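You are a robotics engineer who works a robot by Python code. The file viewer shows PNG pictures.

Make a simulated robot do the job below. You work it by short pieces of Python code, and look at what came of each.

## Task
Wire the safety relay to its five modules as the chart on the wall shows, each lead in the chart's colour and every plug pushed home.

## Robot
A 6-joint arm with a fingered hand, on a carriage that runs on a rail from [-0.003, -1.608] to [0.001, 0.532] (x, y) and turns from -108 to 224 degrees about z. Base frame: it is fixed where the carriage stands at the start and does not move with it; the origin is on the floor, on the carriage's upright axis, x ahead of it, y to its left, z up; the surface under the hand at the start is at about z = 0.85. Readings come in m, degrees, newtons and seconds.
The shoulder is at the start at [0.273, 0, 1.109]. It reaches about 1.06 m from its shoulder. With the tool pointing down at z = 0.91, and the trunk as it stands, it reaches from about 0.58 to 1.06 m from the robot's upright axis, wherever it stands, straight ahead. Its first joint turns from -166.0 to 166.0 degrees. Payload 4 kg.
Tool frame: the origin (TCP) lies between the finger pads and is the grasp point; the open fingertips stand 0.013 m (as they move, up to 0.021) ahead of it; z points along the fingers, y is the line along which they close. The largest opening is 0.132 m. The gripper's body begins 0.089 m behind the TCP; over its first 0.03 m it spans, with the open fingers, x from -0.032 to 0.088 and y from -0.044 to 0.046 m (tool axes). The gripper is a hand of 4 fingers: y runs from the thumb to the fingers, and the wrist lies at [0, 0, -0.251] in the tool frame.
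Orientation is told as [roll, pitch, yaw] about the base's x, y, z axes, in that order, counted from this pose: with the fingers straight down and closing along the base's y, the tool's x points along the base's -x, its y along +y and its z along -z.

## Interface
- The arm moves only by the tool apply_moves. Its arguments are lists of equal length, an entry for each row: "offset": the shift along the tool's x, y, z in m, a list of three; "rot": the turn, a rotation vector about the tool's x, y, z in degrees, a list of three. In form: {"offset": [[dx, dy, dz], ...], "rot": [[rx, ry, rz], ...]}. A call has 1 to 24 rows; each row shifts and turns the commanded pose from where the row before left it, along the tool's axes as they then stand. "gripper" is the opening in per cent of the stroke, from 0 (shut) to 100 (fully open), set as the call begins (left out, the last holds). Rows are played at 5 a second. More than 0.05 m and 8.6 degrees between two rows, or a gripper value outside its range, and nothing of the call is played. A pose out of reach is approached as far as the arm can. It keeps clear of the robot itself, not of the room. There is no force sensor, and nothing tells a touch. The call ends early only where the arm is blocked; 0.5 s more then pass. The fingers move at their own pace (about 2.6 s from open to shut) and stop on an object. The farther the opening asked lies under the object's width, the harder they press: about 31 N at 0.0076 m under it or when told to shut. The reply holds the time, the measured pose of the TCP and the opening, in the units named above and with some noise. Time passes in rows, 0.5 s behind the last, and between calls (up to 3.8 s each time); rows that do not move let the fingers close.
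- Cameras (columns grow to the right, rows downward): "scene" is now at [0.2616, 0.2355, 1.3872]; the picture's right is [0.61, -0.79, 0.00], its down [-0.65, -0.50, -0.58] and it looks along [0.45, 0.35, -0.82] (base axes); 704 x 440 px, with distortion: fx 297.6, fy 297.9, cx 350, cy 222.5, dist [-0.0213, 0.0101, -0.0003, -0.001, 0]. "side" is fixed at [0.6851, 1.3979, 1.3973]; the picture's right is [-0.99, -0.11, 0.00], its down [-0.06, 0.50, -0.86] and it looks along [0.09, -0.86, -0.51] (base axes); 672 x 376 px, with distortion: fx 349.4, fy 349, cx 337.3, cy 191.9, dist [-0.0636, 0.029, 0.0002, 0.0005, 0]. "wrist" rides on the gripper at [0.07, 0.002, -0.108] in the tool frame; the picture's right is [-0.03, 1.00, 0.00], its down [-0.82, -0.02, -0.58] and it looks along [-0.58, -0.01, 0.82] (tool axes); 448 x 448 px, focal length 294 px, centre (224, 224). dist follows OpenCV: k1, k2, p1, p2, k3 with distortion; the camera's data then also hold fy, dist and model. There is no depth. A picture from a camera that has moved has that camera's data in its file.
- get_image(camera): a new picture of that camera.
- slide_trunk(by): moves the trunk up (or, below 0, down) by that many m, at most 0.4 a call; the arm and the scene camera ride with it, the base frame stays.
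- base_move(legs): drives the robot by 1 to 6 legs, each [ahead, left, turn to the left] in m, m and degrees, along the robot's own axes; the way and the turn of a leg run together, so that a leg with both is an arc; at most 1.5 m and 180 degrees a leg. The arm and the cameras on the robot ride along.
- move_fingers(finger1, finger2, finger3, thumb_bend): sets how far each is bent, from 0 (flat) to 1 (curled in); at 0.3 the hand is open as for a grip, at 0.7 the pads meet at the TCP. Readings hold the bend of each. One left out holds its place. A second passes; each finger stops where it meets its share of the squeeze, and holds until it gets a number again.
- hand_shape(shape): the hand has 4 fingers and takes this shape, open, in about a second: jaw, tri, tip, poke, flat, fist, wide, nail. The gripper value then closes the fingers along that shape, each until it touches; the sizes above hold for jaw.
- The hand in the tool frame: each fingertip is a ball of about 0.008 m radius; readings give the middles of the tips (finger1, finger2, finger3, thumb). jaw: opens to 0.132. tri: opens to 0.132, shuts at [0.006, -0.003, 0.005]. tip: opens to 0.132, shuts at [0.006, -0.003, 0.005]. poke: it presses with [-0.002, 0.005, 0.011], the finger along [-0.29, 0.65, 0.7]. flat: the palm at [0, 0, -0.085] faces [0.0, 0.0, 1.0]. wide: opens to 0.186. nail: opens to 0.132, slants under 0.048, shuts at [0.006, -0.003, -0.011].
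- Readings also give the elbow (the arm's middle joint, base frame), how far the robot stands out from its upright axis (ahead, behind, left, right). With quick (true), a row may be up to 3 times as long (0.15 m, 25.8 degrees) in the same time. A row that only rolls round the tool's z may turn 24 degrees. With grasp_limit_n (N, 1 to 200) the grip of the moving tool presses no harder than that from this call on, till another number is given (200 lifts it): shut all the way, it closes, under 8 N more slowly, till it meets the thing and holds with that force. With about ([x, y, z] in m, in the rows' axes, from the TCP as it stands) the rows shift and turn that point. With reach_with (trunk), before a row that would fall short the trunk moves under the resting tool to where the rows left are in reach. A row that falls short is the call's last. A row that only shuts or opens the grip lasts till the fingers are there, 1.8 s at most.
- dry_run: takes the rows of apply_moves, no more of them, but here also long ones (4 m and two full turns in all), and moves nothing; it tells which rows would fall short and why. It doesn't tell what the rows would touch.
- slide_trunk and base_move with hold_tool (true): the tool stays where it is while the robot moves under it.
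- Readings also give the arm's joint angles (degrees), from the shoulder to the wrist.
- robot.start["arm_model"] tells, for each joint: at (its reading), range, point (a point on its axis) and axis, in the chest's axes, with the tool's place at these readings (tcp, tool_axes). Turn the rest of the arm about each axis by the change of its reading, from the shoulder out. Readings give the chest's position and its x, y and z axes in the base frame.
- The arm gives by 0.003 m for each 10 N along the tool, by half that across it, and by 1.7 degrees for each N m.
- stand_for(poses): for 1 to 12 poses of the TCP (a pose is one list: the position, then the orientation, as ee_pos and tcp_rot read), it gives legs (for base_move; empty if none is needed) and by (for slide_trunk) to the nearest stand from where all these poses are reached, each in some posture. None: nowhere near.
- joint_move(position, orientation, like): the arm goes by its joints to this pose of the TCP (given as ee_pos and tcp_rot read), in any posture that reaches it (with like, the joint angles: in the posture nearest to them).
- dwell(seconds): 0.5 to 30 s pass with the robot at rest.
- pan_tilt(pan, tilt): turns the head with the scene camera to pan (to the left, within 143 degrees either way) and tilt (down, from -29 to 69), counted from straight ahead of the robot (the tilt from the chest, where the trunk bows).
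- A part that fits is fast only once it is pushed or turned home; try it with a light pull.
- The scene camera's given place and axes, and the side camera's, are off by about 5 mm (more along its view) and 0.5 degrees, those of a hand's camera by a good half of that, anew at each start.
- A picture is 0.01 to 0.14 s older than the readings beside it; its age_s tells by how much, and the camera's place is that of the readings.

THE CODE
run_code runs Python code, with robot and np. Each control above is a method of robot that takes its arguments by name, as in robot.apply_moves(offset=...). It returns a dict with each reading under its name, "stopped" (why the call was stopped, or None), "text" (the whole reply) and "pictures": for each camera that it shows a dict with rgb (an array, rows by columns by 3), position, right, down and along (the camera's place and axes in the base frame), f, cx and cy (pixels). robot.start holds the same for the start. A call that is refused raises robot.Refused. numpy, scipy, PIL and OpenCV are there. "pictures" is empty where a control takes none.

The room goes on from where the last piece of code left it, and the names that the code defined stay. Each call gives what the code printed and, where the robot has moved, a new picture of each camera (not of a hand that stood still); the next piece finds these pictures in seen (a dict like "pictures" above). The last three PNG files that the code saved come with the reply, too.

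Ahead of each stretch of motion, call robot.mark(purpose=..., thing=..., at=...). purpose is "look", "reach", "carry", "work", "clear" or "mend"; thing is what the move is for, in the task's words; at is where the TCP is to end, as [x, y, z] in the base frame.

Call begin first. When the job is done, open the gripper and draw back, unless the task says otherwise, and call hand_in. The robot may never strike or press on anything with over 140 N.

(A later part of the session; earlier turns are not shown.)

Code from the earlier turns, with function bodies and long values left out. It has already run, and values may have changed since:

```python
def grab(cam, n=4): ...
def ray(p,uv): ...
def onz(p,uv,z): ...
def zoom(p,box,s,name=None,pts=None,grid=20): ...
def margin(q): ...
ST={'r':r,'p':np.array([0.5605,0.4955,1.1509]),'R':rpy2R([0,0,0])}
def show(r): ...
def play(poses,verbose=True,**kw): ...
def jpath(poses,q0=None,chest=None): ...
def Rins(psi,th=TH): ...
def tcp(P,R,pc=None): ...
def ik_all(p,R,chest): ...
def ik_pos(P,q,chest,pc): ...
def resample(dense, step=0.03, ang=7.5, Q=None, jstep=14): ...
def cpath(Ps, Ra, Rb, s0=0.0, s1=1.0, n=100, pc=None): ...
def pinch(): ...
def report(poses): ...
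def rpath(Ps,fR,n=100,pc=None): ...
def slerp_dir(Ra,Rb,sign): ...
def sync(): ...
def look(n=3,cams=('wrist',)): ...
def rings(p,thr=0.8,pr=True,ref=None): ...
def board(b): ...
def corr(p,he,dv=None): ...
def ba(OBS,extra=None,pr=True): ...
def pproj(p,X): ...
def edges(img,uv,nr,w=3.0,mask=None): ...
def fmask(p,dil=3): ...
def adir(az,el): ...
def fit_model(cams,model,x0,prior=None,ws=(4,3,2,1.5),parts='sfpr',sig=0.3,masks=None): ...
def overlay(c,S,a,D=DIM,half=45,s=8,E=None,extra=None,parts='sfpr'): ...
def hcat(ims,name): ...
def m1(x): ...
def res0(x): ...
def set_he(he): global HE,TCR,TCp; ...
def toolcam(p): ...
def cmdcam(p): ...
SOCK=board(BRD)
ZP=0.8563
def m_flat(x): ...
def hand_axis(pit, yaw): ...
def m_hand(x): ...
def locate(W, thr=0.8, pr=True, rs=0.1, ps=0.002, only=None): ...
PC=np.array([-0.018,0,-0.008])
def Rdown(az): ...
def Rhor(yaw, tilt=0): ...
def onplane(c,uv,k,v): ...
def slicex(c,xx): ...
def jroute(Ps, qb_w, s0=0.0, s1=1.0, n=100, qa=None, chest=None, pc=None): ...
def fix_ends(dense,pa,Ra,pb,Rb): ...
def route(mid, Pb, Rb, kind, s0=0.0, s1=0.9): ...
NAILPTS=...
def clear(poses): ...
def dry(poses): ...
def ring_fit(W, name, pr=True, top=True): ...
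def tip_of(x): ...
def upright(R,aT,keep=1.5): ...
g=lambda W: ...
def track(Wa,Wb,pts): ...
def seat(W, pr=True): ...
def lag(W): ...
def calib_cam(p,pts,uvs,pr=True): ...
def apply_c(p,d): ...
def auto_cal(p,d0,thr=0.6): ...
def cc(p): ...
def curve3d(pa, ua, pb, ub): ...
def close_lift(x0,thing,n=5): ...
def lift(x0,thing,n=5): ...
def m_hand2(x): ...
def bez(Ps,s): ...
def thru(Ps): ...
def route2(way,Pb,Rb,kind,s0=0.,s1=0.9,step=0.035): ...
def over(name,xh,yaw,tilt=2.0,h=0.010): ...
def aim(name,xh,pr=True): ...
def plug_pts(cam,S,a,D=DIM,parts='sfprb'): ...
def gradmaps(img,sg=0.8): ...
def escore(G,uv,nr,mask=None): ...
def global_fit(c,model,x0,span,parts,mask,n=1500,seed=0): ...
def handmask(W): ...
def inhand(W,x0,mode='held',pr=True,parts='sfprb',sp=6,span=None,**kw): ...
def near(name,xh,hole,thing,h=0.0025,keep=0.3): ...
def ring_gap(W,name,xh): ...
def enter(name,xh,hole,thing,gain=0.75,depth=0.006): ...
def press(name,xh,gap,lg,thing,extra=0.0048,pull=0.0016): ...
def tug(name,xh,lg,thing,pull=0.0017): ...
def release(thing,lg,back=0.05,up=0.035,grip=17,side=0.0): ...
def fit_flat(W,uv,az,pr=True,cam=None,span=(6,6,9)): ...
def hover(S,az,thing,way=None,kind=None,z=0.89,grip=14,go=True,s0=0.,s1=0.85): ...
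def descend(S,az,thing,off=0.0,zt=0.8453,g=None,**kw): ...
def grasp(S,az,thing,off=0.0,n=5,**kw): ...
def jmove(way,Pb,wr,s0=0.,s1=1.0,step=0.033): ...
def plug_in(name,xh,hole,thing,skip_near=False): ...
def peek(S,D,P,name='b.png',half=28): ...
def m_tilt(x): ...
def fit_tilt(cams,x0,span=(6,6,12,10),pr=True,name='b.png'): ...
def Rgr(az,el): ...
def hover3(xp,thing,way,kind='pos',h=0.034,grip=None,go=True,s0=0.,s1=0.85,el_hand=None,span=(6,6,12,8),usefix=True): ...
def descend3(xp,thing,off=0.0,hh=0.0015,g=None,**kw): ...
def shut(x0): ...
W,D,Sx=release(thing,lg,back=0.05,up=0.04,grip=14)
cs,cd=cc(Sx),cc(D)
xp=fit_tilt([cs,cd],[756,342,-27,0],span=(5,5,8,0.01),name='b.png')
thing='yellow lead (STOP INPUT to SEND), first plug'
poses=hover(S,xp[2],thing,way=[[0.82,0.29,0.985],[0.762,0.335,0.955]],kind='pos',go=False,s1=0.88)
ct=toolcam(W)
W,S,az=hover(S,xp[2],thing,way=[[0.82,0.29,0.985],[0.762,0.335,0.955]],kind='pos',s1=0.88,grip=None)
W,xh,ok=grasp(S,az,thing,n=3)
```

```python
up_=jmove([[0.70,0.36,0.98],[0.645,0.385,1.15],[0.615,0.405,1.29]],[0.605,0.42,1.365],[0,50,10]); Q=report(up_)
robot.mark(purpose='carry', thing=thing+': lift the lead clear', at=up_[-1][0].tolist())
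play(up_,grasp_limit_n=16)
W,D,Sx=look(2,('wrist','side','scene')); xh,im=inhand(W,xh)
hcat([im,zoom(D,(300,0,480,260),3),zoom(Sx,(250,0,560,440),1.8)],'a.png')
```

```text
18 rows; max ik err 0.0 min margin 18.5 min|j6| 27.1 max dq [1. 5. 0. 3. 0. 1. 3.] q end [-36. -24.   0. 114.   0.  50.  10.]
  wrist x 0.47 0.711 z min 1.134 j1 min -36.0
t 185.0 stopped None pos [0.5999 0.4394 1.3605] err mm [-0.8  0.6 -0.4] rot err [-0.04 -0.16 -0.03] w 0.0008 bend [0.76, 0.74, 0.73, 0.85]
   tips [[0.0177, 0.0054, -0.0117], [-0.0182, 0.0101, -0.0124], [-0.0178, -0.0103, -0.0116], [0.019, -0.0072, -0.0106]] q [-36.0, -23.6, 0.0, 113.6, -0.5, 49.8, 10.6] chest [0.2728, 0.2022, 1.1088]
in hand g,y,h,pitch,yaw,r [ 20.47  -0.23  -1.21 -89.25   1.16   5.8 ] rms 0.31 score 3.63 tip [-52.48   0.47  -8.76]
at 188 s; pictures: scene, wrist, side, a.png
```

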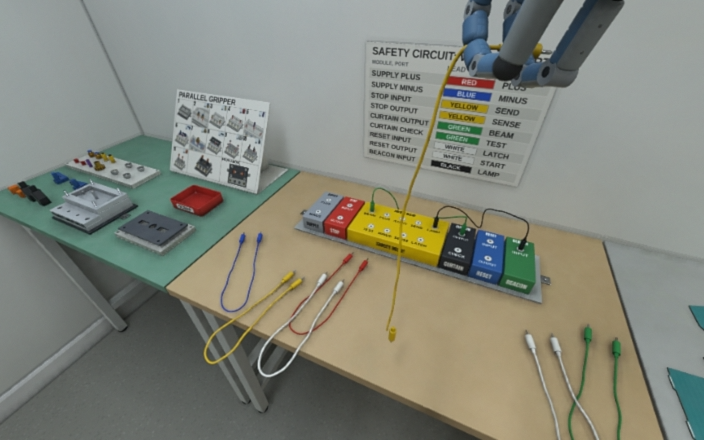

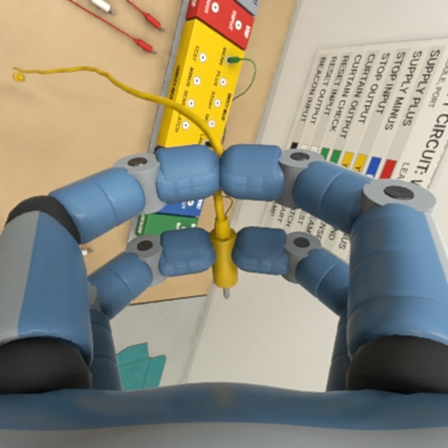

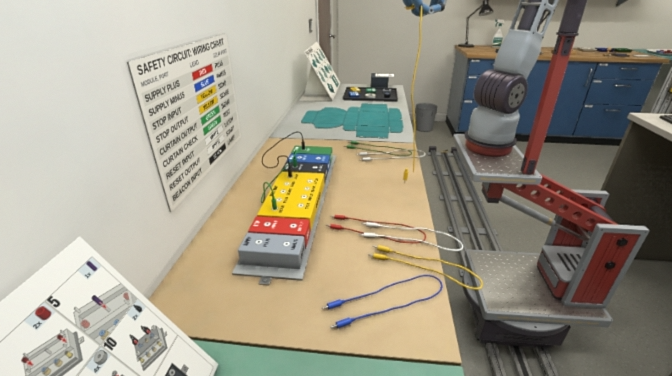

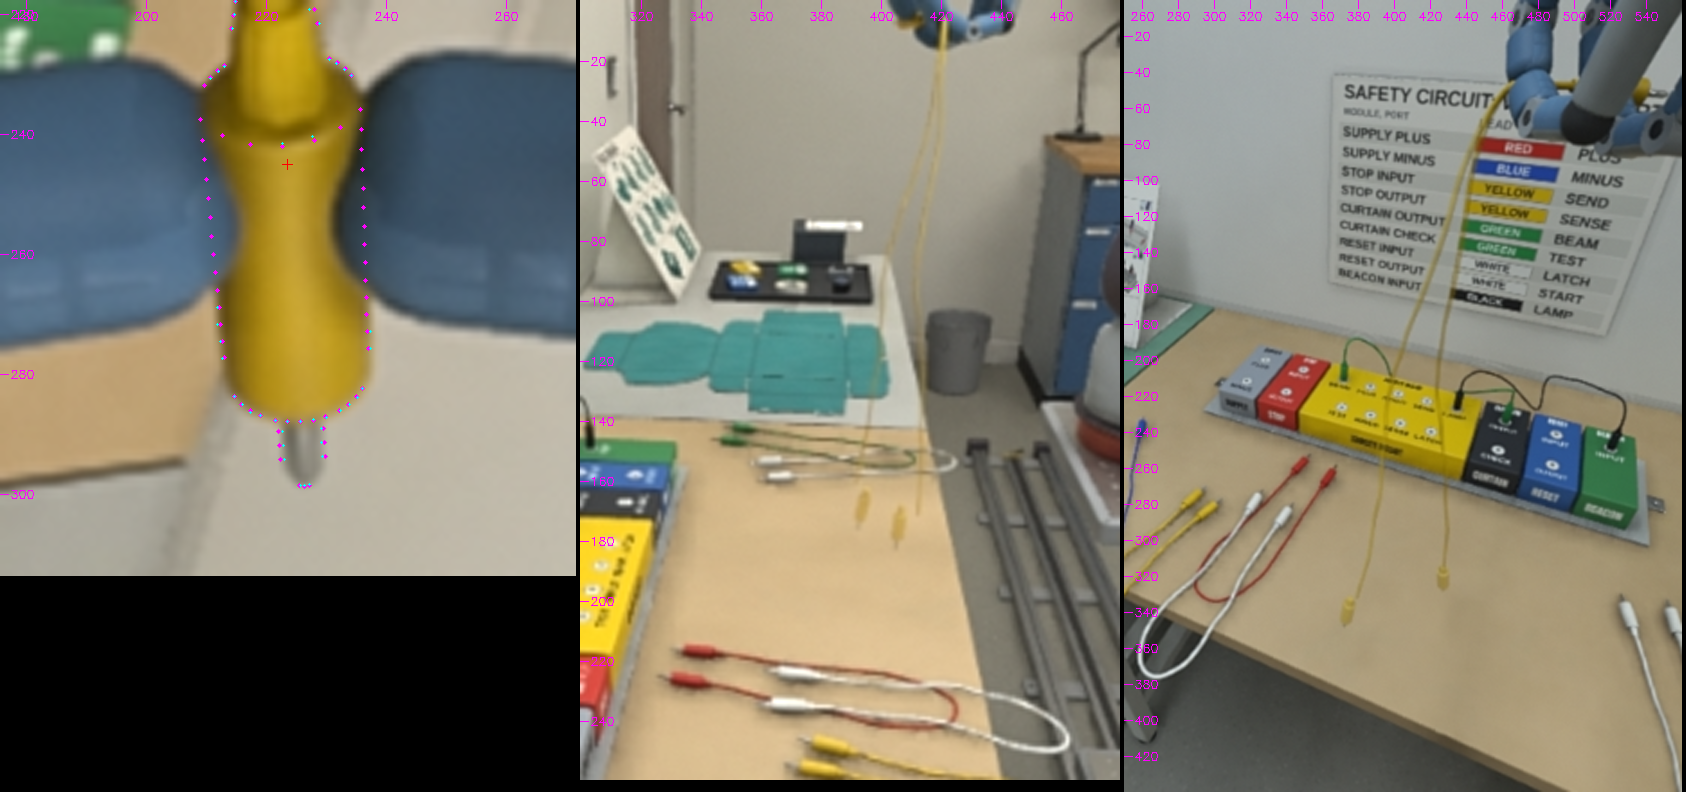

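```python
ims=[]
for i in range(5):
    d=grab('side',1); ims.append(zoom(d,(370,120,450,220),4))
hcat(ims,'a.png')
Pb,Rb=over('SEND',xh,-20,tilt=0.5,h=0.012)
way=[[0.612,0.432,1.325],[0.66,0.445,1.245],[0.745,0.47,1.14],[0.84,0.505,1.05],[0.905,0.523,0.985]]
poses,sol=route2(way,Pb,Rb,'neg',0.1,0.88,step=0.026)
Q=report(poses); clear(poses); print(Q[::3].round(0))
print(np.array([p+R@np.array([0.045,0,-0.01]) for p,R in poses[::2]]).round(3))
```

```text
24 rows; max ik err 1e-05 min margin 13.8 min|j6| 1.0 max dq [2. 6. 0. 6. 4. 8. 3.] q end [-43.  60.   0.  93.  66. -77.  67.]
  wrist x 0.475 0.706 z min 0.969 j1 min -45.0
  clearance mm [482 461 440 418 398 379 360 341 323 301 281 261 243 224 206 160 118 100  84  68  51  31  16   9] x max 0.946
[[-36. -23.   0. 114.   0.  50.  10.]
 [-34. -18.   0. 119.   5.  42.  14.]
 [-30. -13.   0. 128.  15.  21.  23.]
 [-31.  -5.   0. 133.  27.  -1.  33.]
 [-36.   8.   0. 132.  39. -24.  42.]
 [-41.  24.   0. 126.  52. -47.  53.]
 [-45.  43.   0. 111.  64. -69.  63.]
 [-44.  57.   0.  97.  67. -78.  67.]]
[[0.576 0.478 1.363]
 [0.589 0.491 1.318]
 [0.623 0.498 1.291]
 [0.663 0.501 1.264]
 [0.705 0.502 1.235]
 [0.745 0.504 1.204]
 [0.784 0.506 1.173]
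 [0.821 0.51  1.142]
 [0.854 0.514 1.112]
 [0.88  0.519 1.083]
 [0.901 0.522 1.051]
 [0.928 0.523 1.016]]
at 194 s; pictures: a.png
```

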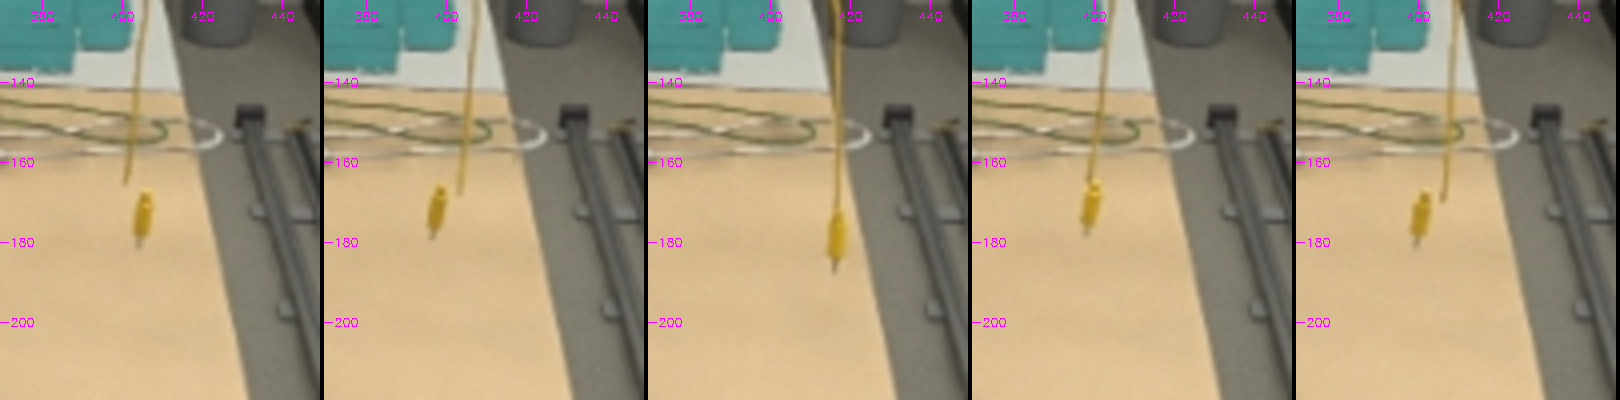

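```python
robot.mark(purpose='carry', thing=thing+', to SEND', at=poses[-1][0].tolist())
play(poses)
W,xh,hole,ims=aim('SEND',xh); hcat(ims,'a.png')
```

```text
t 200.0 stopped None pos [0.9422 0.5198 0.963 ] err mm [ 0.8 -0.7 -0.9] rot err [ 0.01  0.18 -0.09] w 0.001 bend [0.76, 0.74, 0.74, 0.86]
   tips [[0.0177, 0.0054, -0.0117], [-0.0182, 0.0101, -0.0124], [-0.0178, -0.0103, -0.0116], [0.019, -0.0072, -0.0106]] q [-42.8, 59.8, 0.0, 93.2, 66.3, -76.8, 66.6] chest [0.2729, 0.2022, 1.1088]
lag mm [ 0.8 -0.3  0.1]
in hand g,y,h,pitch,yaw,r [ 19.71  -0.31  -1.21 -87.35   0.6    5.8 ] rms 0.32 score 3.2 tip [-51.72   0.04  -7.64]
hole [0.9311 0.5243 0.8996] vs board [ 0.2 -0.6 -2.6] ring by size z 0.8983 hole-tip mm [ -2.39  -0.1  -12.74] axis [ 0.026  0.001 -1.   ]
at 200 s; pictures: scene, wrist, side, a.png
```

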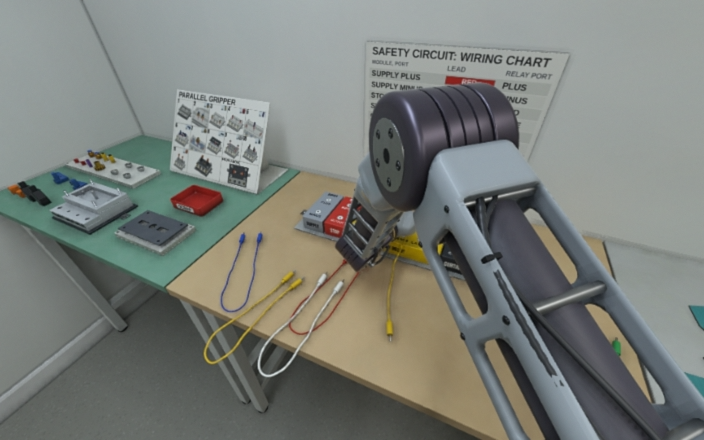

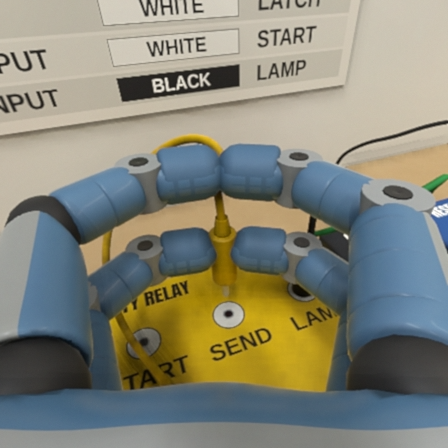

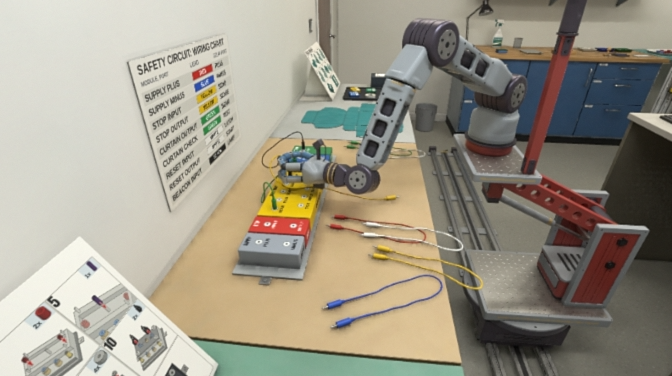

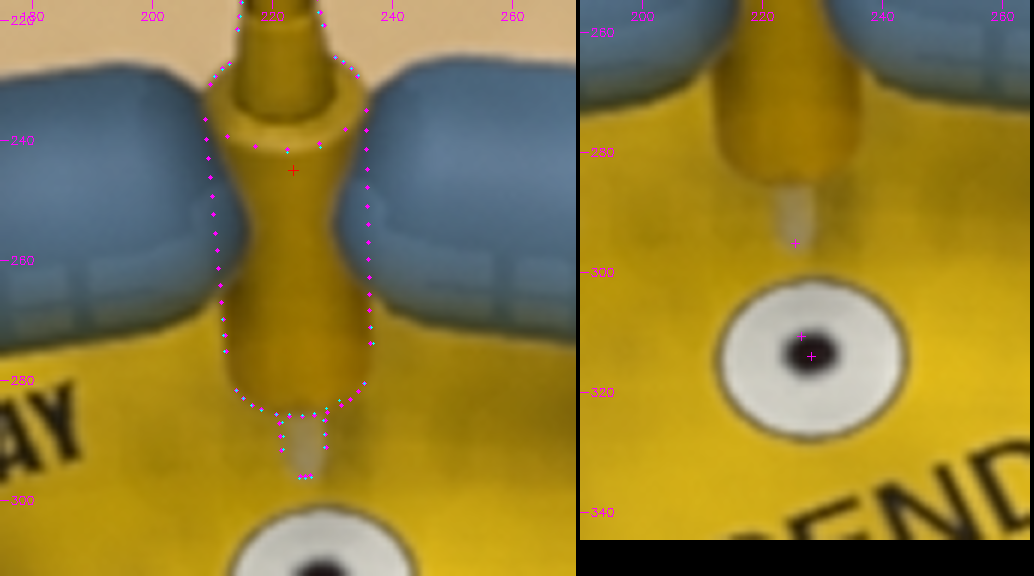

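```python
xh,lg,hole=plug_in('SEND',xh,hole,thing)
```

```text
t 200.9 stopped None pos [0.9413 0.5205 0.9545] err mm [0.7 0.2 1.1] rot err [-0.17 -0.03 -0.07] w 0.001 bend [0.76, 0.74, 0.74, 0.86]
   tips [[0.0177, 0.0054, -0.0117], [-0.0182, 0.0101, -0.0124], [-0.0178, -0.0103, -0.0116], [0.019, -0.0072, -0.0106]] q [-42.9, 60.2, 0.0, 93.2, 66.8, -75.7, 66.1] chest [0.2729, 0.2023, 1.1087]
lag mm [0.6 0.4 1.1]
in hand g,y,h,pitch,yaw,r [ 19.64  -0.34  -1.2  -87.6    0.57   5.74] rms 0.34 score 2.79 tip [-51.66  -0.    -7.79]
hole [0.9302 0.5249 0.8996] vs board [-0.7 -0.  -2.6] ring by size z 0.8973 hole-tip mm [-0.79  0.5  -2.57] axis [-0.009  0.004 -1.   ]
t 202.4 stopped None pos [0.9405 0.5212 0.9451] err mm [0.4 0.5 0.3] rot err [-0.11 -0.06 -0.07] w 0.0009 bend [0.76, 0.74, 0.74, 0.86]
   tips [[0.0177, 0.0054, -0.0117], [-0.0182, 0.0101, -0.0124], [-0.0178, -0.0103, -0.0116], [0.019, -0.0072, -0.0106]] q [-43.0, 61.3, 0.0, 92.7, 66.8, -75.9, 66.7] chest [0.2729, 0.2022, 1.1088]
lag mm [0.3 0.8 0.2]
in hand g,y,h,pitch,yaw,r [ 19.43  -0.31  -1.21 -86.39   0.53   5.83] rms 0.21 score 3.28 tip [-51.44  -0.    -7.1 ]
gap shoulder-ring mm 7.4 side 0.0 score 34.1
t 204.0 stopped None pos [0.9399 0.5208 0.9382] err mm [-0.2  0.1  5.5] rot err [-0.09 -0.2   0.13] w 0.0 bend [0.76, 0.74, 0.74, 0.86]
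   tips [[0.0177, 0.0054, -0.0117], [-0.0182, 0.0101, -0.0124], [-0.0178, -0.0103, -0.0116], [0.0191, -0.0067, -0.0108]] q [-43.0, 62.2, 0.0, 92.2, 66.6, -76.2, 67.2] chest [0.2726, 0.2021, 1.1088]
lag mm [0.2 0.7 4.8]
in hand g,y,h,pitch,yaw,r [ 19.24  -0.16  -1.21 -86.49   0.38   5.91] rms 0.31 score 3.44 tip [-51.25   0.06  -7.17]
gap shoulder-ring mm -0.4 side 0.0 score 29.8
t 204.6 stopped None pos [0.94   0.5207 0.9385] err mm [-0.1  0.  -0.7] rot err [-0.15  0.07  0.13] w 0.0 bend [0.76, 0.74, 0.74, 0.86]
   tips [[0.0177, 0.0054, -0.0117], [-0.0182, 0.0101, -0.0124], [-0.0178, -0.0103, -0.0116], [0.0191, -0.0067, -0.0108]] q [-42.9, 62.0, 0.0, 92.5, 66.6, -76.0, 67.1] chest [0.2731, 0.2024, 1.1086]
lag mm [-0.2  0.5 -1.3]
in hand g,y,h,pitch,yaw,r [ 19.48  -0.21  -1.21 -86.48   0.31   5.88] rms 0.34 score 3.42 tip [-51.49  -0.02  -7.15]
gap shoulder-ring mm -0.4 side 0.0 score 30.5
HOME
at 205 s; pictures: scene, wrist, side, a.png
```

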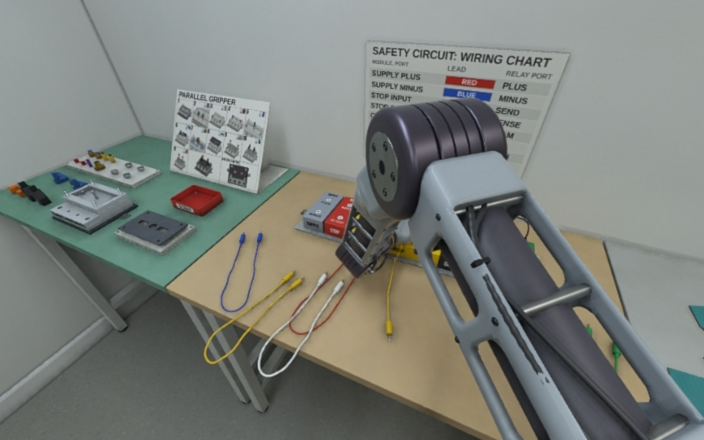

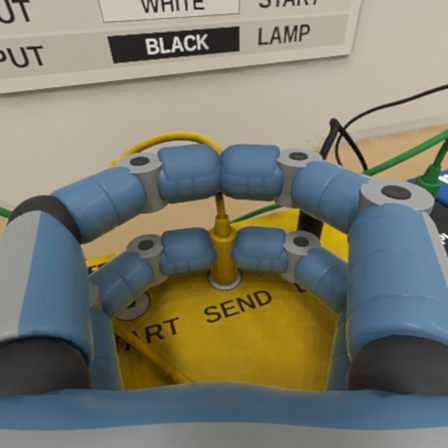

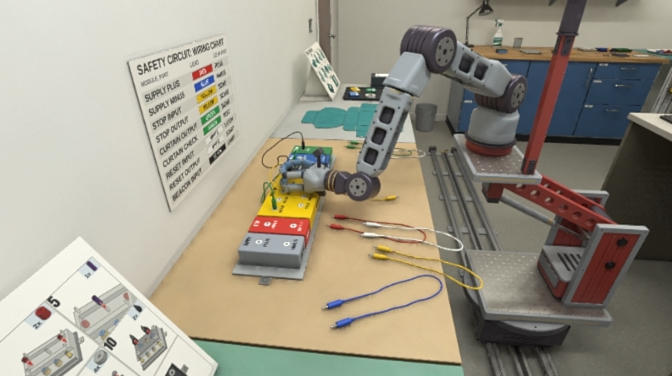

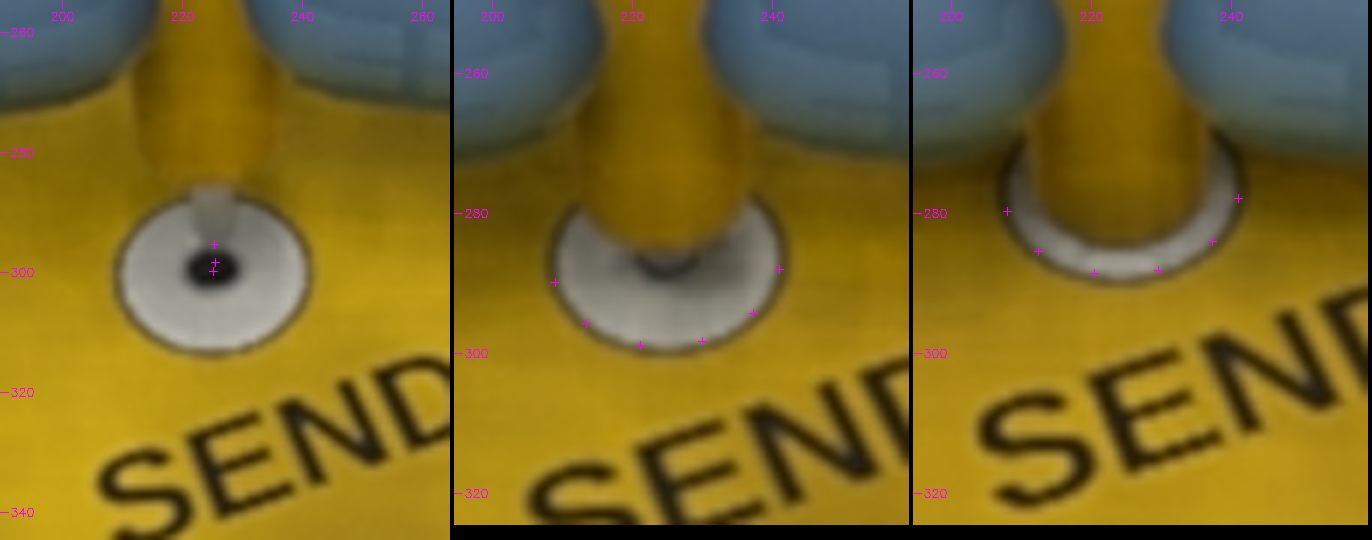

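```python
W,D,Sx=release(thing,lg,back=0.05,up=0.04,grip=14)
cs,cd=cc(Sx),cc(D)
def locate2(us,ud,az0,el0=0.,span=(6,6,15,0.01),cams=None):
    P=onz(cs,np.array(us,float),ZP)[0] if us is not None else onz(cd,np.array(ud,float),ZP)[0]
    return fit_tilt(cams or [cs,cd],[P[0]*1e3,P[1]*1e3,az0,el0],span=span,name='b.png')
xp=locate2((390,335),None,205)
```

```text
t 206.5 stopped None pos [0.8913 0.5375 0.9785] err mm [-1.8 -0.3  0.6] rot err [-0.16 -0.04  0.03] w 0.0191 bend [0.7, 0.7, 0.7, 0.55]
   tips [[0.0181, 0.0165, -0.0112], [-0.0188, 0.0178, -0.01], [-0.0176, -0.0175, -0.0108], [0.019, -0.0172, -0.0108]] q [-47.5, 55.8, 0.0, 99.0, 70.8, -78.1, 66.8] chest [0.2729, 0.2022, 1.1087]
plug x,y,az,el [611.63 497.44 202.42   0.  ] score 4.06
at 207 s; pictures: scene, wrist, side, a.png, b.png
```

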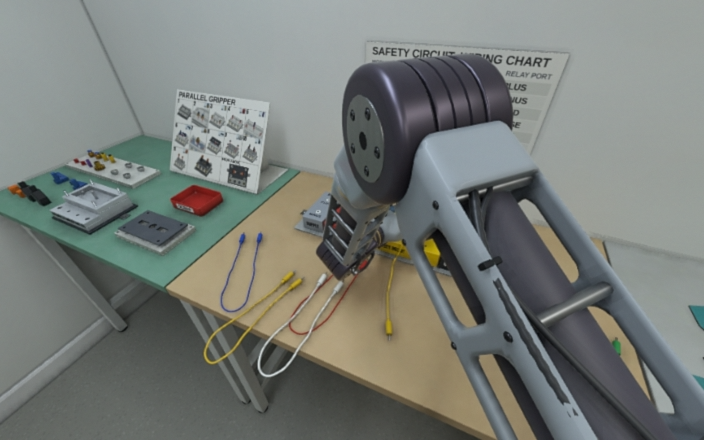

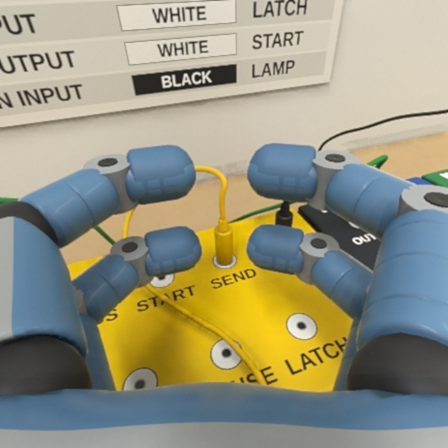

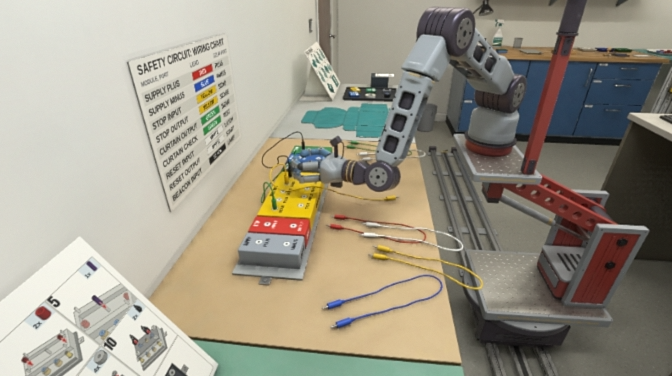

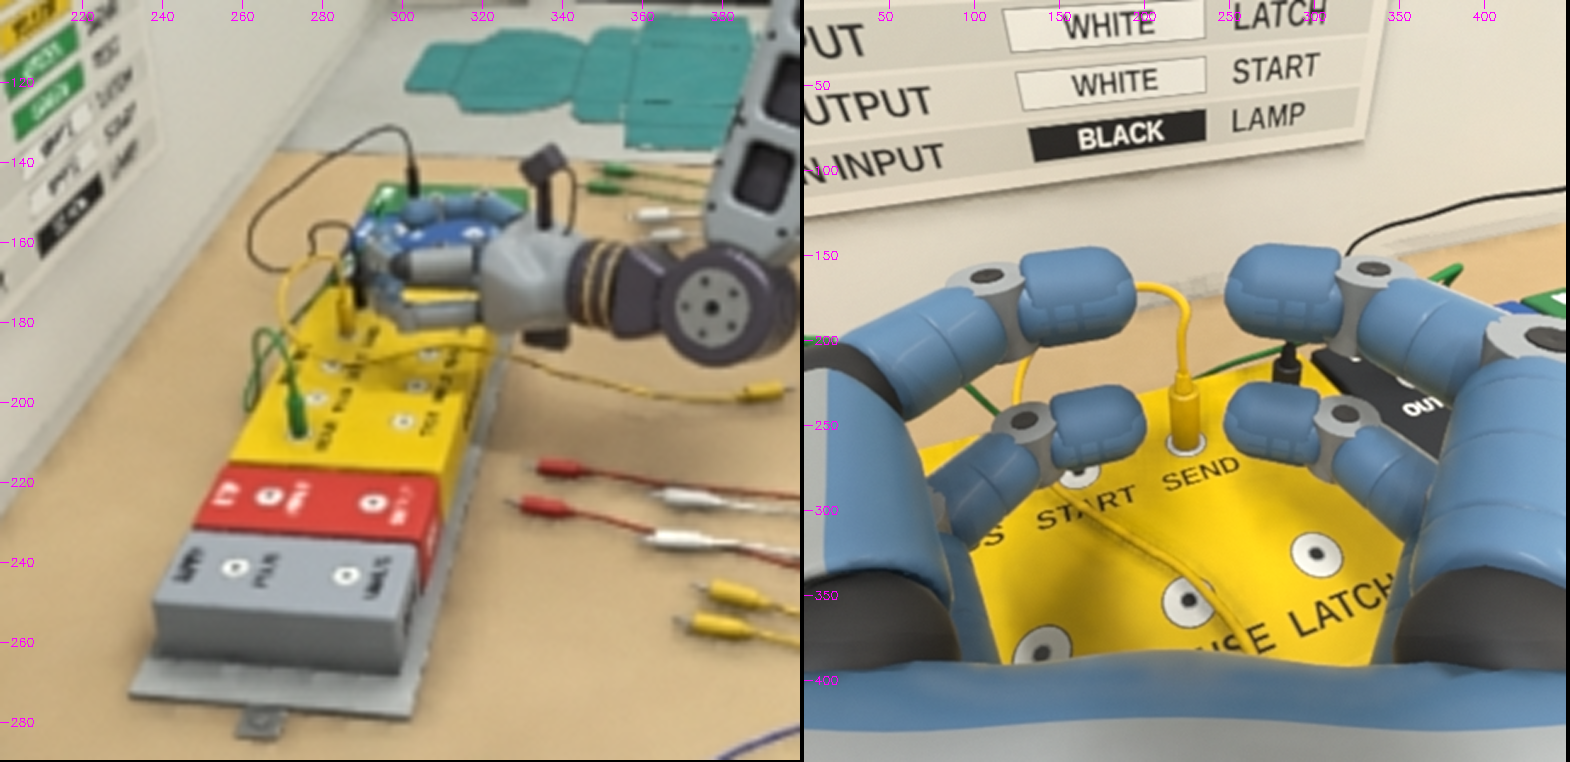

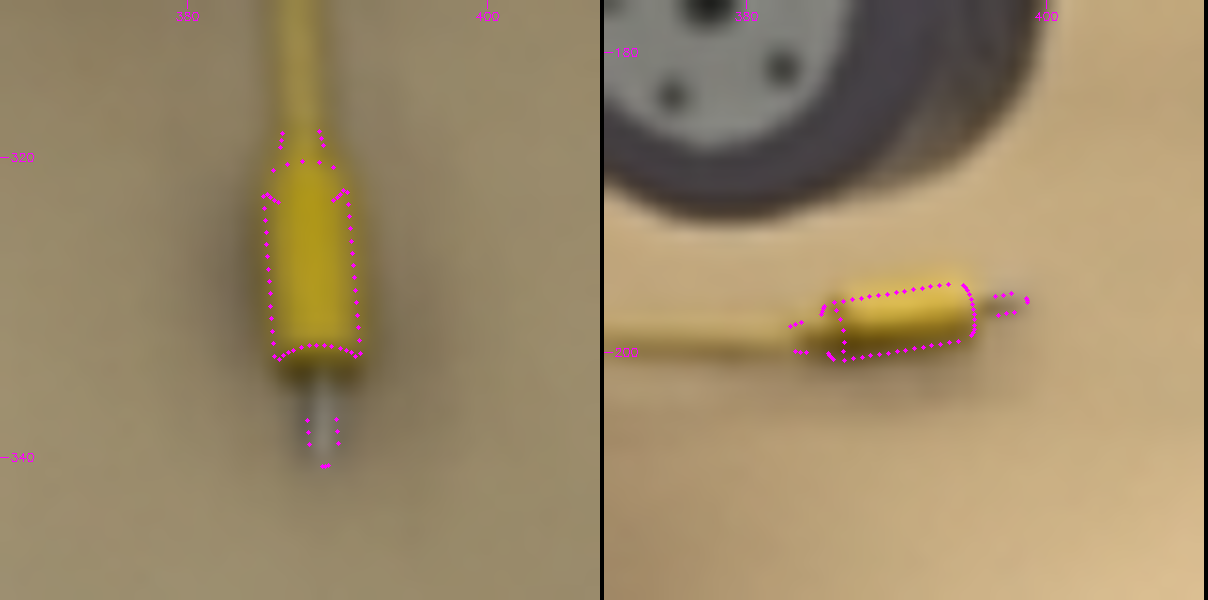

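```python
thing='yellow lead (STOP INPUT to SEND), second plug'
def pick(xp,thing,way,kind='pos',s0=0.,s1=0.88,n=3,grip=None,off=0.0):
    S,a,_=m_tilt(xp); poses=hover(S,xp[2],thing,way=way,kind=kind,go=False,s0=s0,s1=s1)
    Q,E=jpath(poses); H=np.array([p+NAILPTS[:-1]@R.T for p,R in poses]); top=np.where((H[...,0]>0.82)&(H[...,0]<0.975)&(H[...,1]>0.22)&(H[...,1]<0.85),0.902,0.85)
    if E.max()>1e-3 or min(margin(q) for q in Q)<3 or (H[...,2]-top).min()<0.02: print('PATH DOUBTFUL, not moved'); return None,None,False
    robot.mark(purpose='reach', thing=thing, at=poses[-1][0].tolist())
    play(poses,**({'gripper':grip} if grip is not None else {}))
    W=look(3); c=cmdcam(W); S2,az2,im=fit_flat(W,pproj(c,np.r_[S[:2],ZP][None])[0],xp[2])
    hcat([im,zoom(W,(40,40,410,390),1.9)],'b.png'); ST['S']=(S2,az2)
    if np.linalg.norm(S2[:2]-S[:2])>0.005 or abs(az2-xp[2])>7: print('fit differs, stopped'); return W,None,False
    return grasp(S2,az2,thing,off=off,n=n)
W,xh,ok=pick(xp,thing,way=[[0.79,0.535,0.985],[0.68,0.515,0.955]])
```

```text
16 rows; max ik err 1e-05 min margin 19.1 min|j6| 2.8 max dq [ 2.  5.  0.  7.  6. 10.  3.] q end [-39.  33.   0. 117.  -0.  29. 107.]
  wrist x 0.603 0.666 z min 1.003 j1 min -47.0
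  clearance mm [ 26  32  38  63 102 107 110 111 109 105  98  88  77  66  45  35] x max 0.893
t 210.4 stopped None pos [0.6468 0.512  0.8825] err mm [-0.4 -0.1  0.5] rot err [0.05 0.13 0.08] w 0.0191 bend [0.7, 0.7, 0.7, 0.55]
   tips [[0.0181, 0.0165, -0.0112], [-0.0188, 0.0178, -0.01], [-0.0176, -0.0175, -0.0108], [0.019, -0.0172, -0.0108]] q [-39.5, 33.5, 0.0, 117.1, 0.2, 29.6, 107.1] chest [0.2729, 0.2022, 1.1088]
flat [610.52 495.98 201.62] rms 0.32 score 3.68
t 211.8 stopped None pos [0.646  0.5102 0.8464] err mm [-0.3  0.   1.1] rot err [0.06 0.13 0.18] w 0.0194 bend [0.7, 0.7, 0.7, 0.55]
   tips [[0.0181, 0.0165, -0.0112], [-0.0181, 0.0182, -0.0106], [-0.0176, -0.0175, -0.0108], [0.019, -0.0172, -0.0108]] q [-39.3, 37.4, 0.0, 117.4, 0.3, 25.3, 107.5] chest [0.2728, 0.2022, 1.1088]
lag mm [0.5 0.6 1.3]
in hand g,y,h,pitch,yaw,r [ 20.81  -0.3   -1.5  -89.43  -0.47   5.86] rms 0.38 score 3.73 tip [-52.82  -0.58  -9.16]
t 213.2 stopped None pos [0.6471 0.5111 0.849 ] err mm [0.8 0.9 3.7] rot err [ 0.13 -0.06  0.18] w 0.0017 bend [0.75, 0.72, 0.72, 0.61]
   tips [[0.0181, 0.005, -0.0102], [-0.018, 0.0129, -0.0109], [-0.0177, -0.0128, -0.0105], [0.019, -0.0081, -0.0099]] q [-39.3, 37.3, 0.0, 117.5, 0.2, 25.1, 107.6] chest [0.2727, 0.2021, 1.1088]
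in hand g,y,h,pitch,yaw,r [ 20.38   0.08  -1.5  -89.64   1.08   5.88] rms 0.35 score 3.33 tip [-52.38   0.73  -9.29]
front gap 25.7 [[0.0181, 0.005, -0.0102], [-0.018, 0.0129, -0.0109], [-0.0177, -0.0128, -0.0105], [0.019, -0.0081, -0.0099]]
t 214.7 stopped None pos [0.6467 0.5103 0.8695] err mm [0.4 0.1 0.2] rot err [0.06 0.13 0.18] w 0.0019 bend [0.75, 0.73, 0.73, 0.61]
   tips [[0.0181, 0.005, -0.0102], [-0.0177, 0.0118, -0.0106], [-0.0178, -0.0118, -0.0103], [0.019, -0.0081, -0.0099]] q [-39.3, 34.7, 0.0, 117.5, 0.2, 27.9, 107.6] chest [0.2729, 0.2022, 1.1088]
in hand g,y,h,pitch,yaw,r [ 20.38   0.06  -1.5  -88.8    1.08   5.83] rms 0.33 score 3.86 tip [-52.4    0.7   -8.78]
front gap 23.6
held
at 215 s; pictures: scene, wrist, side, b.png, a.png
```

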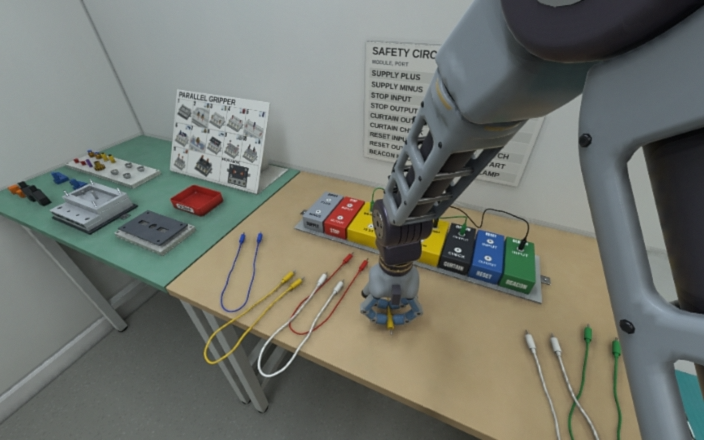

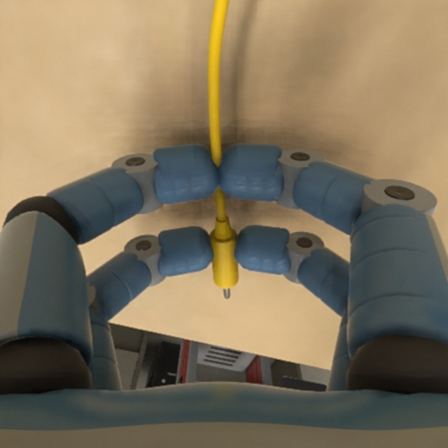

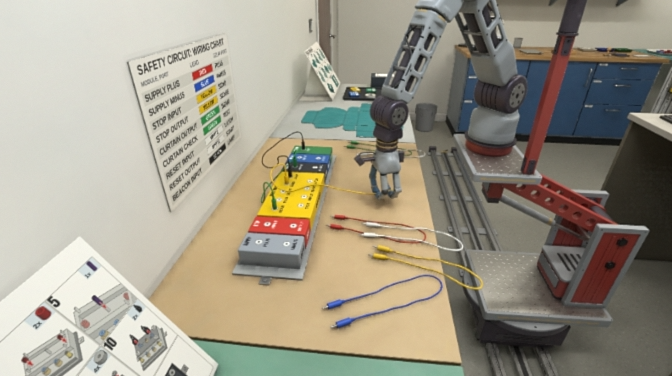

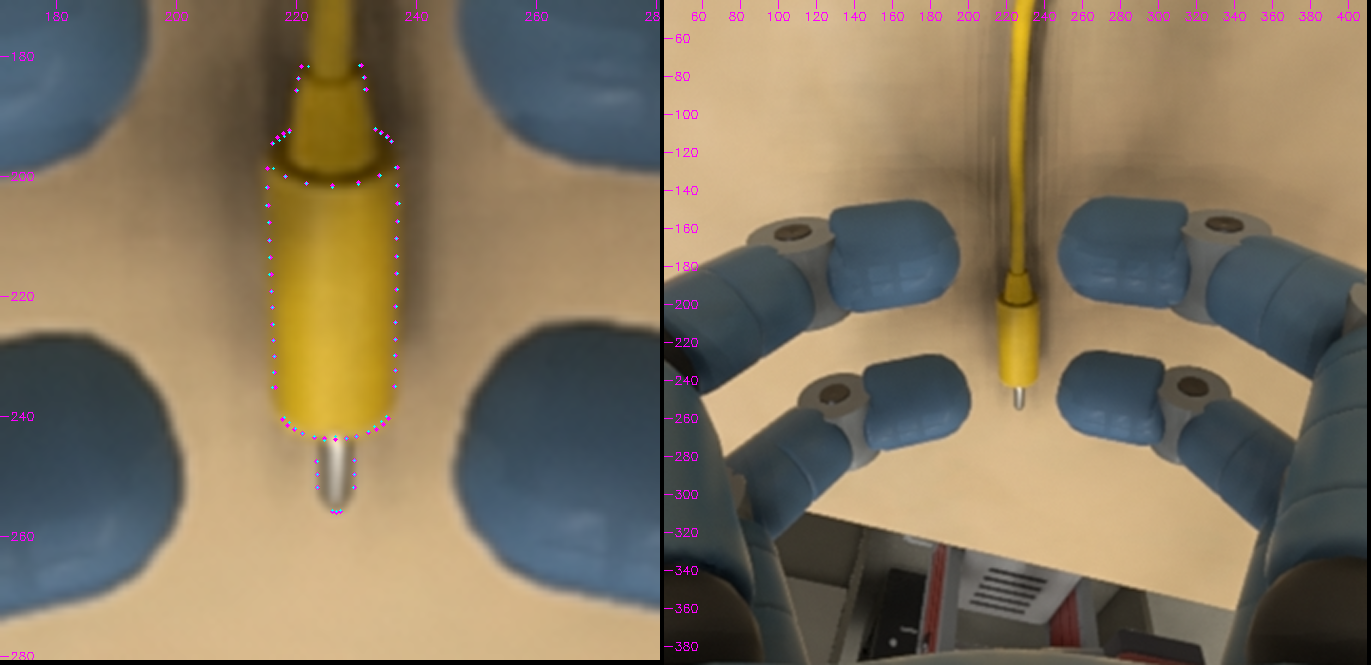

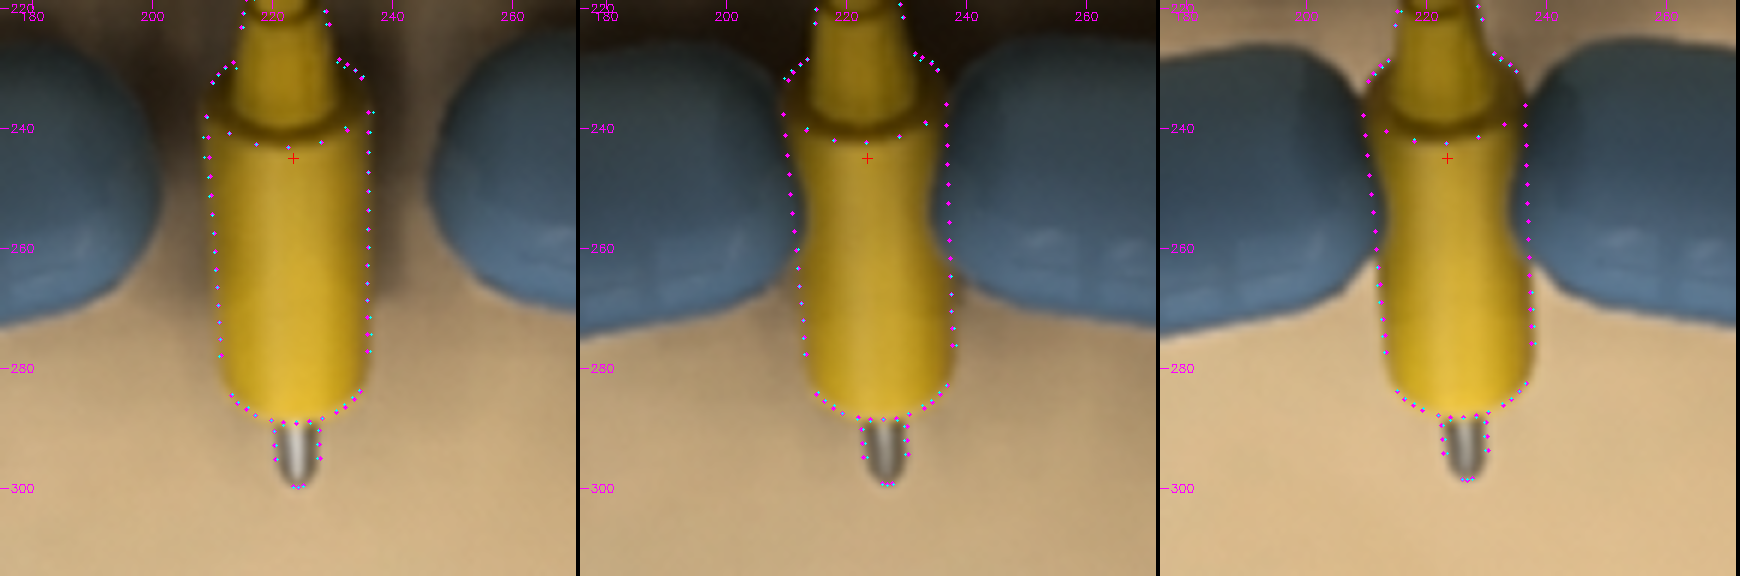

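```python
def carry(name,xh,way,thing,yaw=0,kind='neg',s0=0.,s1=0.7,step=0.03,anchor=None,go=True,label=None):
    Pb,Rb=over(name,xh,yaw,tilt=0.5,h=0.012)
    poses,sol=route2(way,Pb,Rb,kind,s0,s1,step=step); Q=report(poses); clear(poses); Q,E=jpath(poses)
    if anchor:
        H=np.array([p+R@PC for p,R in poses]); print('span max',np.linalg.norm(H-np.r_[SOCK[anchor][:2],0.94],axis=1).max().round(3))
    if not go: print(Q[::3].round(0)); return poses
    if E.max()>1e-3 or min(margin(q) for q in Q)<3: print('PATH DOUBTFUL, not moved'); return None,xh,None
    robot.mark(purpose='carry', thing=thing+', to '+(label or name), at=poses[-1][0].tolist())
    r=play(poses,grasp_limit_n=16)
    W,xh,hole,ims=aim(name,xh); hcat(ims,'a.png'); return W,xh,hole
W,xh,hole=carry('stop_in',xh,[[0.70,0.535,0.975],[0.83,0.575,1.09],[0.96,0.61,1.16],[1.03,0.675,1.14],[1.02,0.72,1.065],[0.98,0.73,0.99]],thing,yaw=3,anchor='SEND',label='STOP INPUT')
```

```text
29 rows; max ik err 1e-05 min margin 25.4 min|j6| 1.0 max dq [1. 6. 0. 7. 3. 4. 3.] q end [-51.  66.   0.  77.  55. -64.  61.]
  wrist x 0.638 0.791 z min 0.971 j1 min -51.0
  clearance mm [ 31  52  72  92 111 128 144 160 172 192 169 171 186 200 213 221 225 236 222 203 180 155 129 103  77  53  30  16   9] x max 1.041
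span max 0.3
t 222.1 stopped None pos [0.9432 0.7294 0.9634] err mm [ 0.1 -0.7 -0.3] rot err [-0.07 -0.08  0.21] w 0.0006 bend [0.77, 0.74, 0.74, 0.87]
   tips [[0.0183, 0.0033, -0.0116], [-0.0181, 0.011, -0.0123], [-0.0187, -0.0112, -0.0125], [0.0198, -0.0061, -0.012]] q [-50.6, 66.1, 0.0, 76.3, 55.2, -64.3, 61.0] chest [0.2729, 0.2022, 1.1088]
lag mm [ 0.5  0.6 -0.2]
in hand g,y,h,pitch,yaw,r [ 20.03   0.16  -1.5  -86.63   0.99   5.85] rms 0.44 score 3.21 tip [-52.06   0.75  -7.5 ]
hole [0.9312 0.7295 0.8996] vs board [-0.  -0.3 -2.6] ring by size z 0.9012 hole-tip mm [ -2.84  -0.35 -12.3 ] axis [ 0.029  0.003 -1.   ]
at 224 s; pictures: scene, wrist, side, a.png
```

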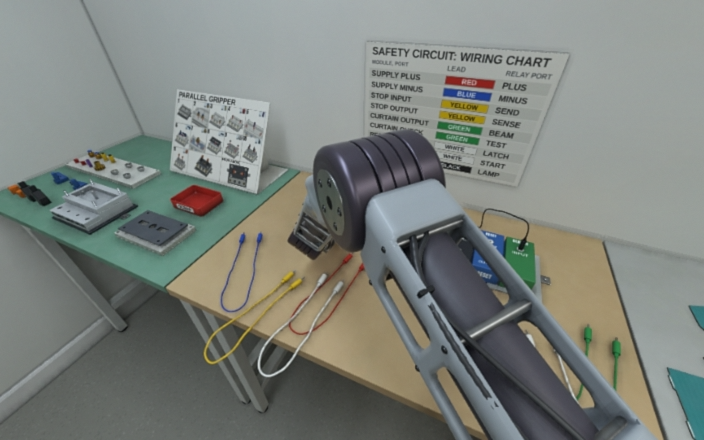

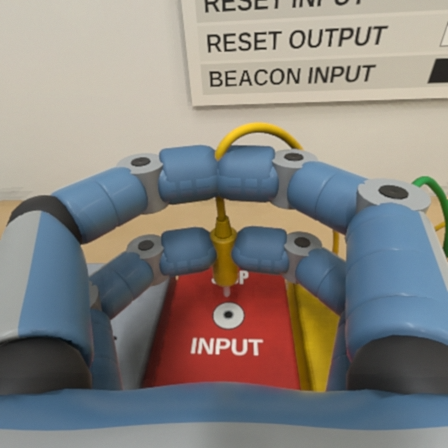

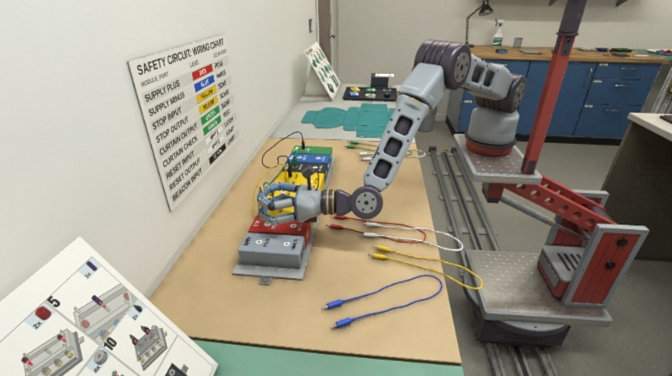

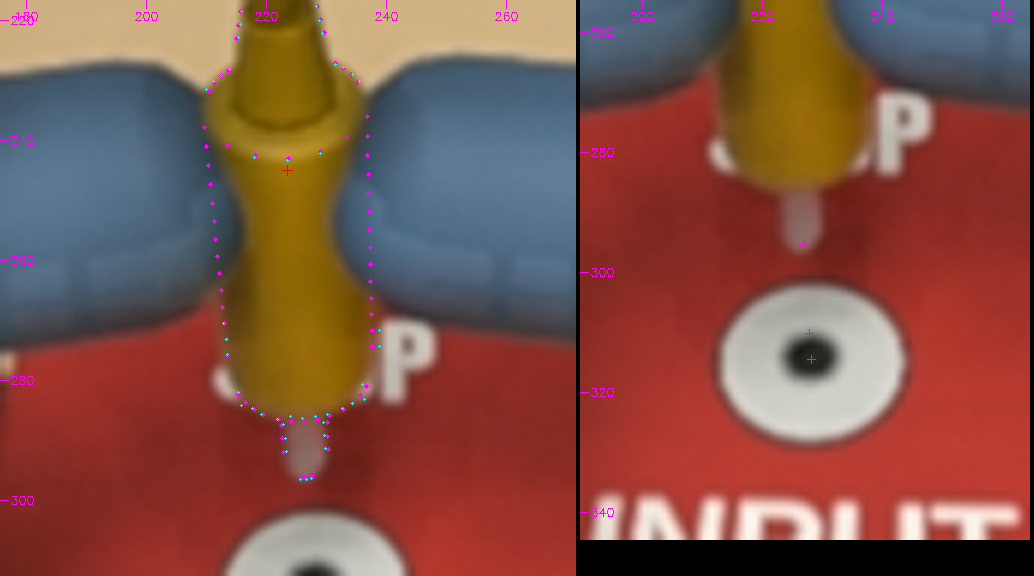

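```python
def finish(name,xh,hole,thing,grip=14,back=0.05,up=0.04,side=0.0):
    xh,lg,hole=plug_in(name,xh,hole,thing)
    if lg is None: return xh,lg,None
    W=look(2); x,gap,ims=ring_gap(W,name,xh)
    if not(gap<0.001 and lg[2]<-0.5): print('not released'); return xh,lg,None
    import shutil; shutil.copy('a.png','c.png')
    return xh,lg,release(thing,lg,back=back,up=up,grip=grip,side=side)
xh,lg,out=finish('stop_in',xh,hole,thing)
if out: W,D,Sx=out
```

```text
t 225.3 stopped None pos [0.9422 0.7302 0.9547] err mm [0.2 0.3 1.1] rot err [-0.14 -0.28 -0.07] w 0.0006 bend [0.77, 0.74, 0.74, 0.87]
   tips [[0.0183, 0.0033, -0.0116], [-0.0181, 0.011, -0.0123], [-0.0187, -0.0112, -0.0125], [0.0198, -0.0061, -0.012]] q [-50.6, 66.1, 0.0, 76.5, 56.2, -62.9, 60.5] chest [0.2729, 0.2022, 1.1087]
lag mm [0.4 0.1 0.9]
in hand g,y,h,pitch,yaw,r [ 19.94   0.11  -1.5  -86.67   0.64   5.88] rms 0.36 score 3.14 tip [-51.97   0.49  -7.53]
hole [0.9306 0.7302 0.8996] vs board [-0.6  0.5 -2.6] ring by size z 0.9001 hole-tip mm [-0.55  0.47 -2.6 ] axis [-0.006  0.006 -1.   ]
t 228.2 stopped None pos [0.9422 0.7307 0.9468] err mm [0.6 0.4 1.8] rot err [-0.09 -0.19 -0.07] w 0.0005 bend [0.77, 0.74, 0.74, 0.87]
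   tips [[0.0183, 0.0033, -0.0116], [-0.0181, 0.011, -0.0123], [-0.0187, -0.0112, -0.0125], [0.0198, -0.0061, -0.012]] q [-50.7, 67.0, 0.0, 76.1, 56.1, -63.2, 60.9] chest [0.2728, 0.2022, 1.1088]
lag mm [0.3 0.4 1.2]
in hand g,y,h,pitch,yaw,r [ 19.58   0.08  -1.5  -86.13   0.6    5.85] rms 0.35 score 3.33 tip [-51.6    0.43  -7.23]
gap shoulder-ring mm 9.0 side 0.0 score 45.0
t 229.7 stopped None pos [0.9422 0.7303 0.9378] err mm [0.6 0.  5.7] rot err [ 0.08 -0.33  0.12] w 0.0 bend [0.77, 0.74, 0.74, 0.87]
   tips [[0.0183, 0.0033, -0.0116], [-0.0181, 0.011, -0.0123], [-0.0184, -0.0095, -0.0114], [0.019, -0.0057, -0.0123]] q [-50.7, 68.1, 0.0, 75.2, 55.9, -63.6, 61.4] chest [0.2725, 0.202, 1.1089]
lag mm [0.9 0.5 5.9]
in hand g,y,h,pitch,yaw,r [ 19.77   0.38  -1.5  -86.76   1.07   5.94] rms 0.32 score 3.39 tip [-51.79   1.01  -7.59]
gap shoulder-ring mm 0.0 side 0.0 score 39.0
t 230.6 stopped None pos [0.9422 0.7303 0.9382] err mm [ 0.6  0.  -1.5] rot err [-0.16 -0.17  0.03] w 0.0 bend [0.77, 0.74, 0.74, 0.87]
   tips [[0.0183, 0.0033, -0.0116], [-0.0181, 0.011, -0.0123], [-0.0184, -0.0095, -0.0114], [0.019, -0.0057, -0.0123]] q [-50.7, 67.9, 0.0, 75.5, 56.0, -63.4, 61.1] chest [0.2731, 0.2023, 1.1086]
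lag mm [ 0.5  0.1 -2. ]
in hand g,y,h,pitch,yaw,r [ 20.31   0.43  -1.51 -86.34   0.71   5.9 ] rms 0.41 score 3.39 tip [-52.34   0.86  -7.31]
gap shoulder-ring mm 0.0 side 0.0 score 39.2
HOME
in hand g,y,h,pitch,yaw,r [ 20.23   0.42  -1.51 -86.63   0.85   5.88] rms 0.36 score 3.4 tip [-52.26   0.92  -7.5 ]
gap shoulder-ring mm 0.0 side 0.0 score 39.2
t 232.5 stopped None pos [0.8921 0.7286 0.9794] err mm [0.4 1.  1.7] rot err [-0.11 -0.08 -0.07] w 0.0193 bend [0.7, 0.7, 0.7, 0.55]
   tips [[0.0174, 0.019, -0.0106], [-0.0183, 0.0175, -0.0104], [-0.0177, -0.0178, -0.0108], [0.0182, -0.0169, -0.0118]] q [-54.2, 60.4, 0.0, 85.7, 58.3, -66.5, 62.5] chest [0.2729, 0.2022, 1.1087]
at 233 s; pictures: scene, wrist, side, c.png, a.png
```

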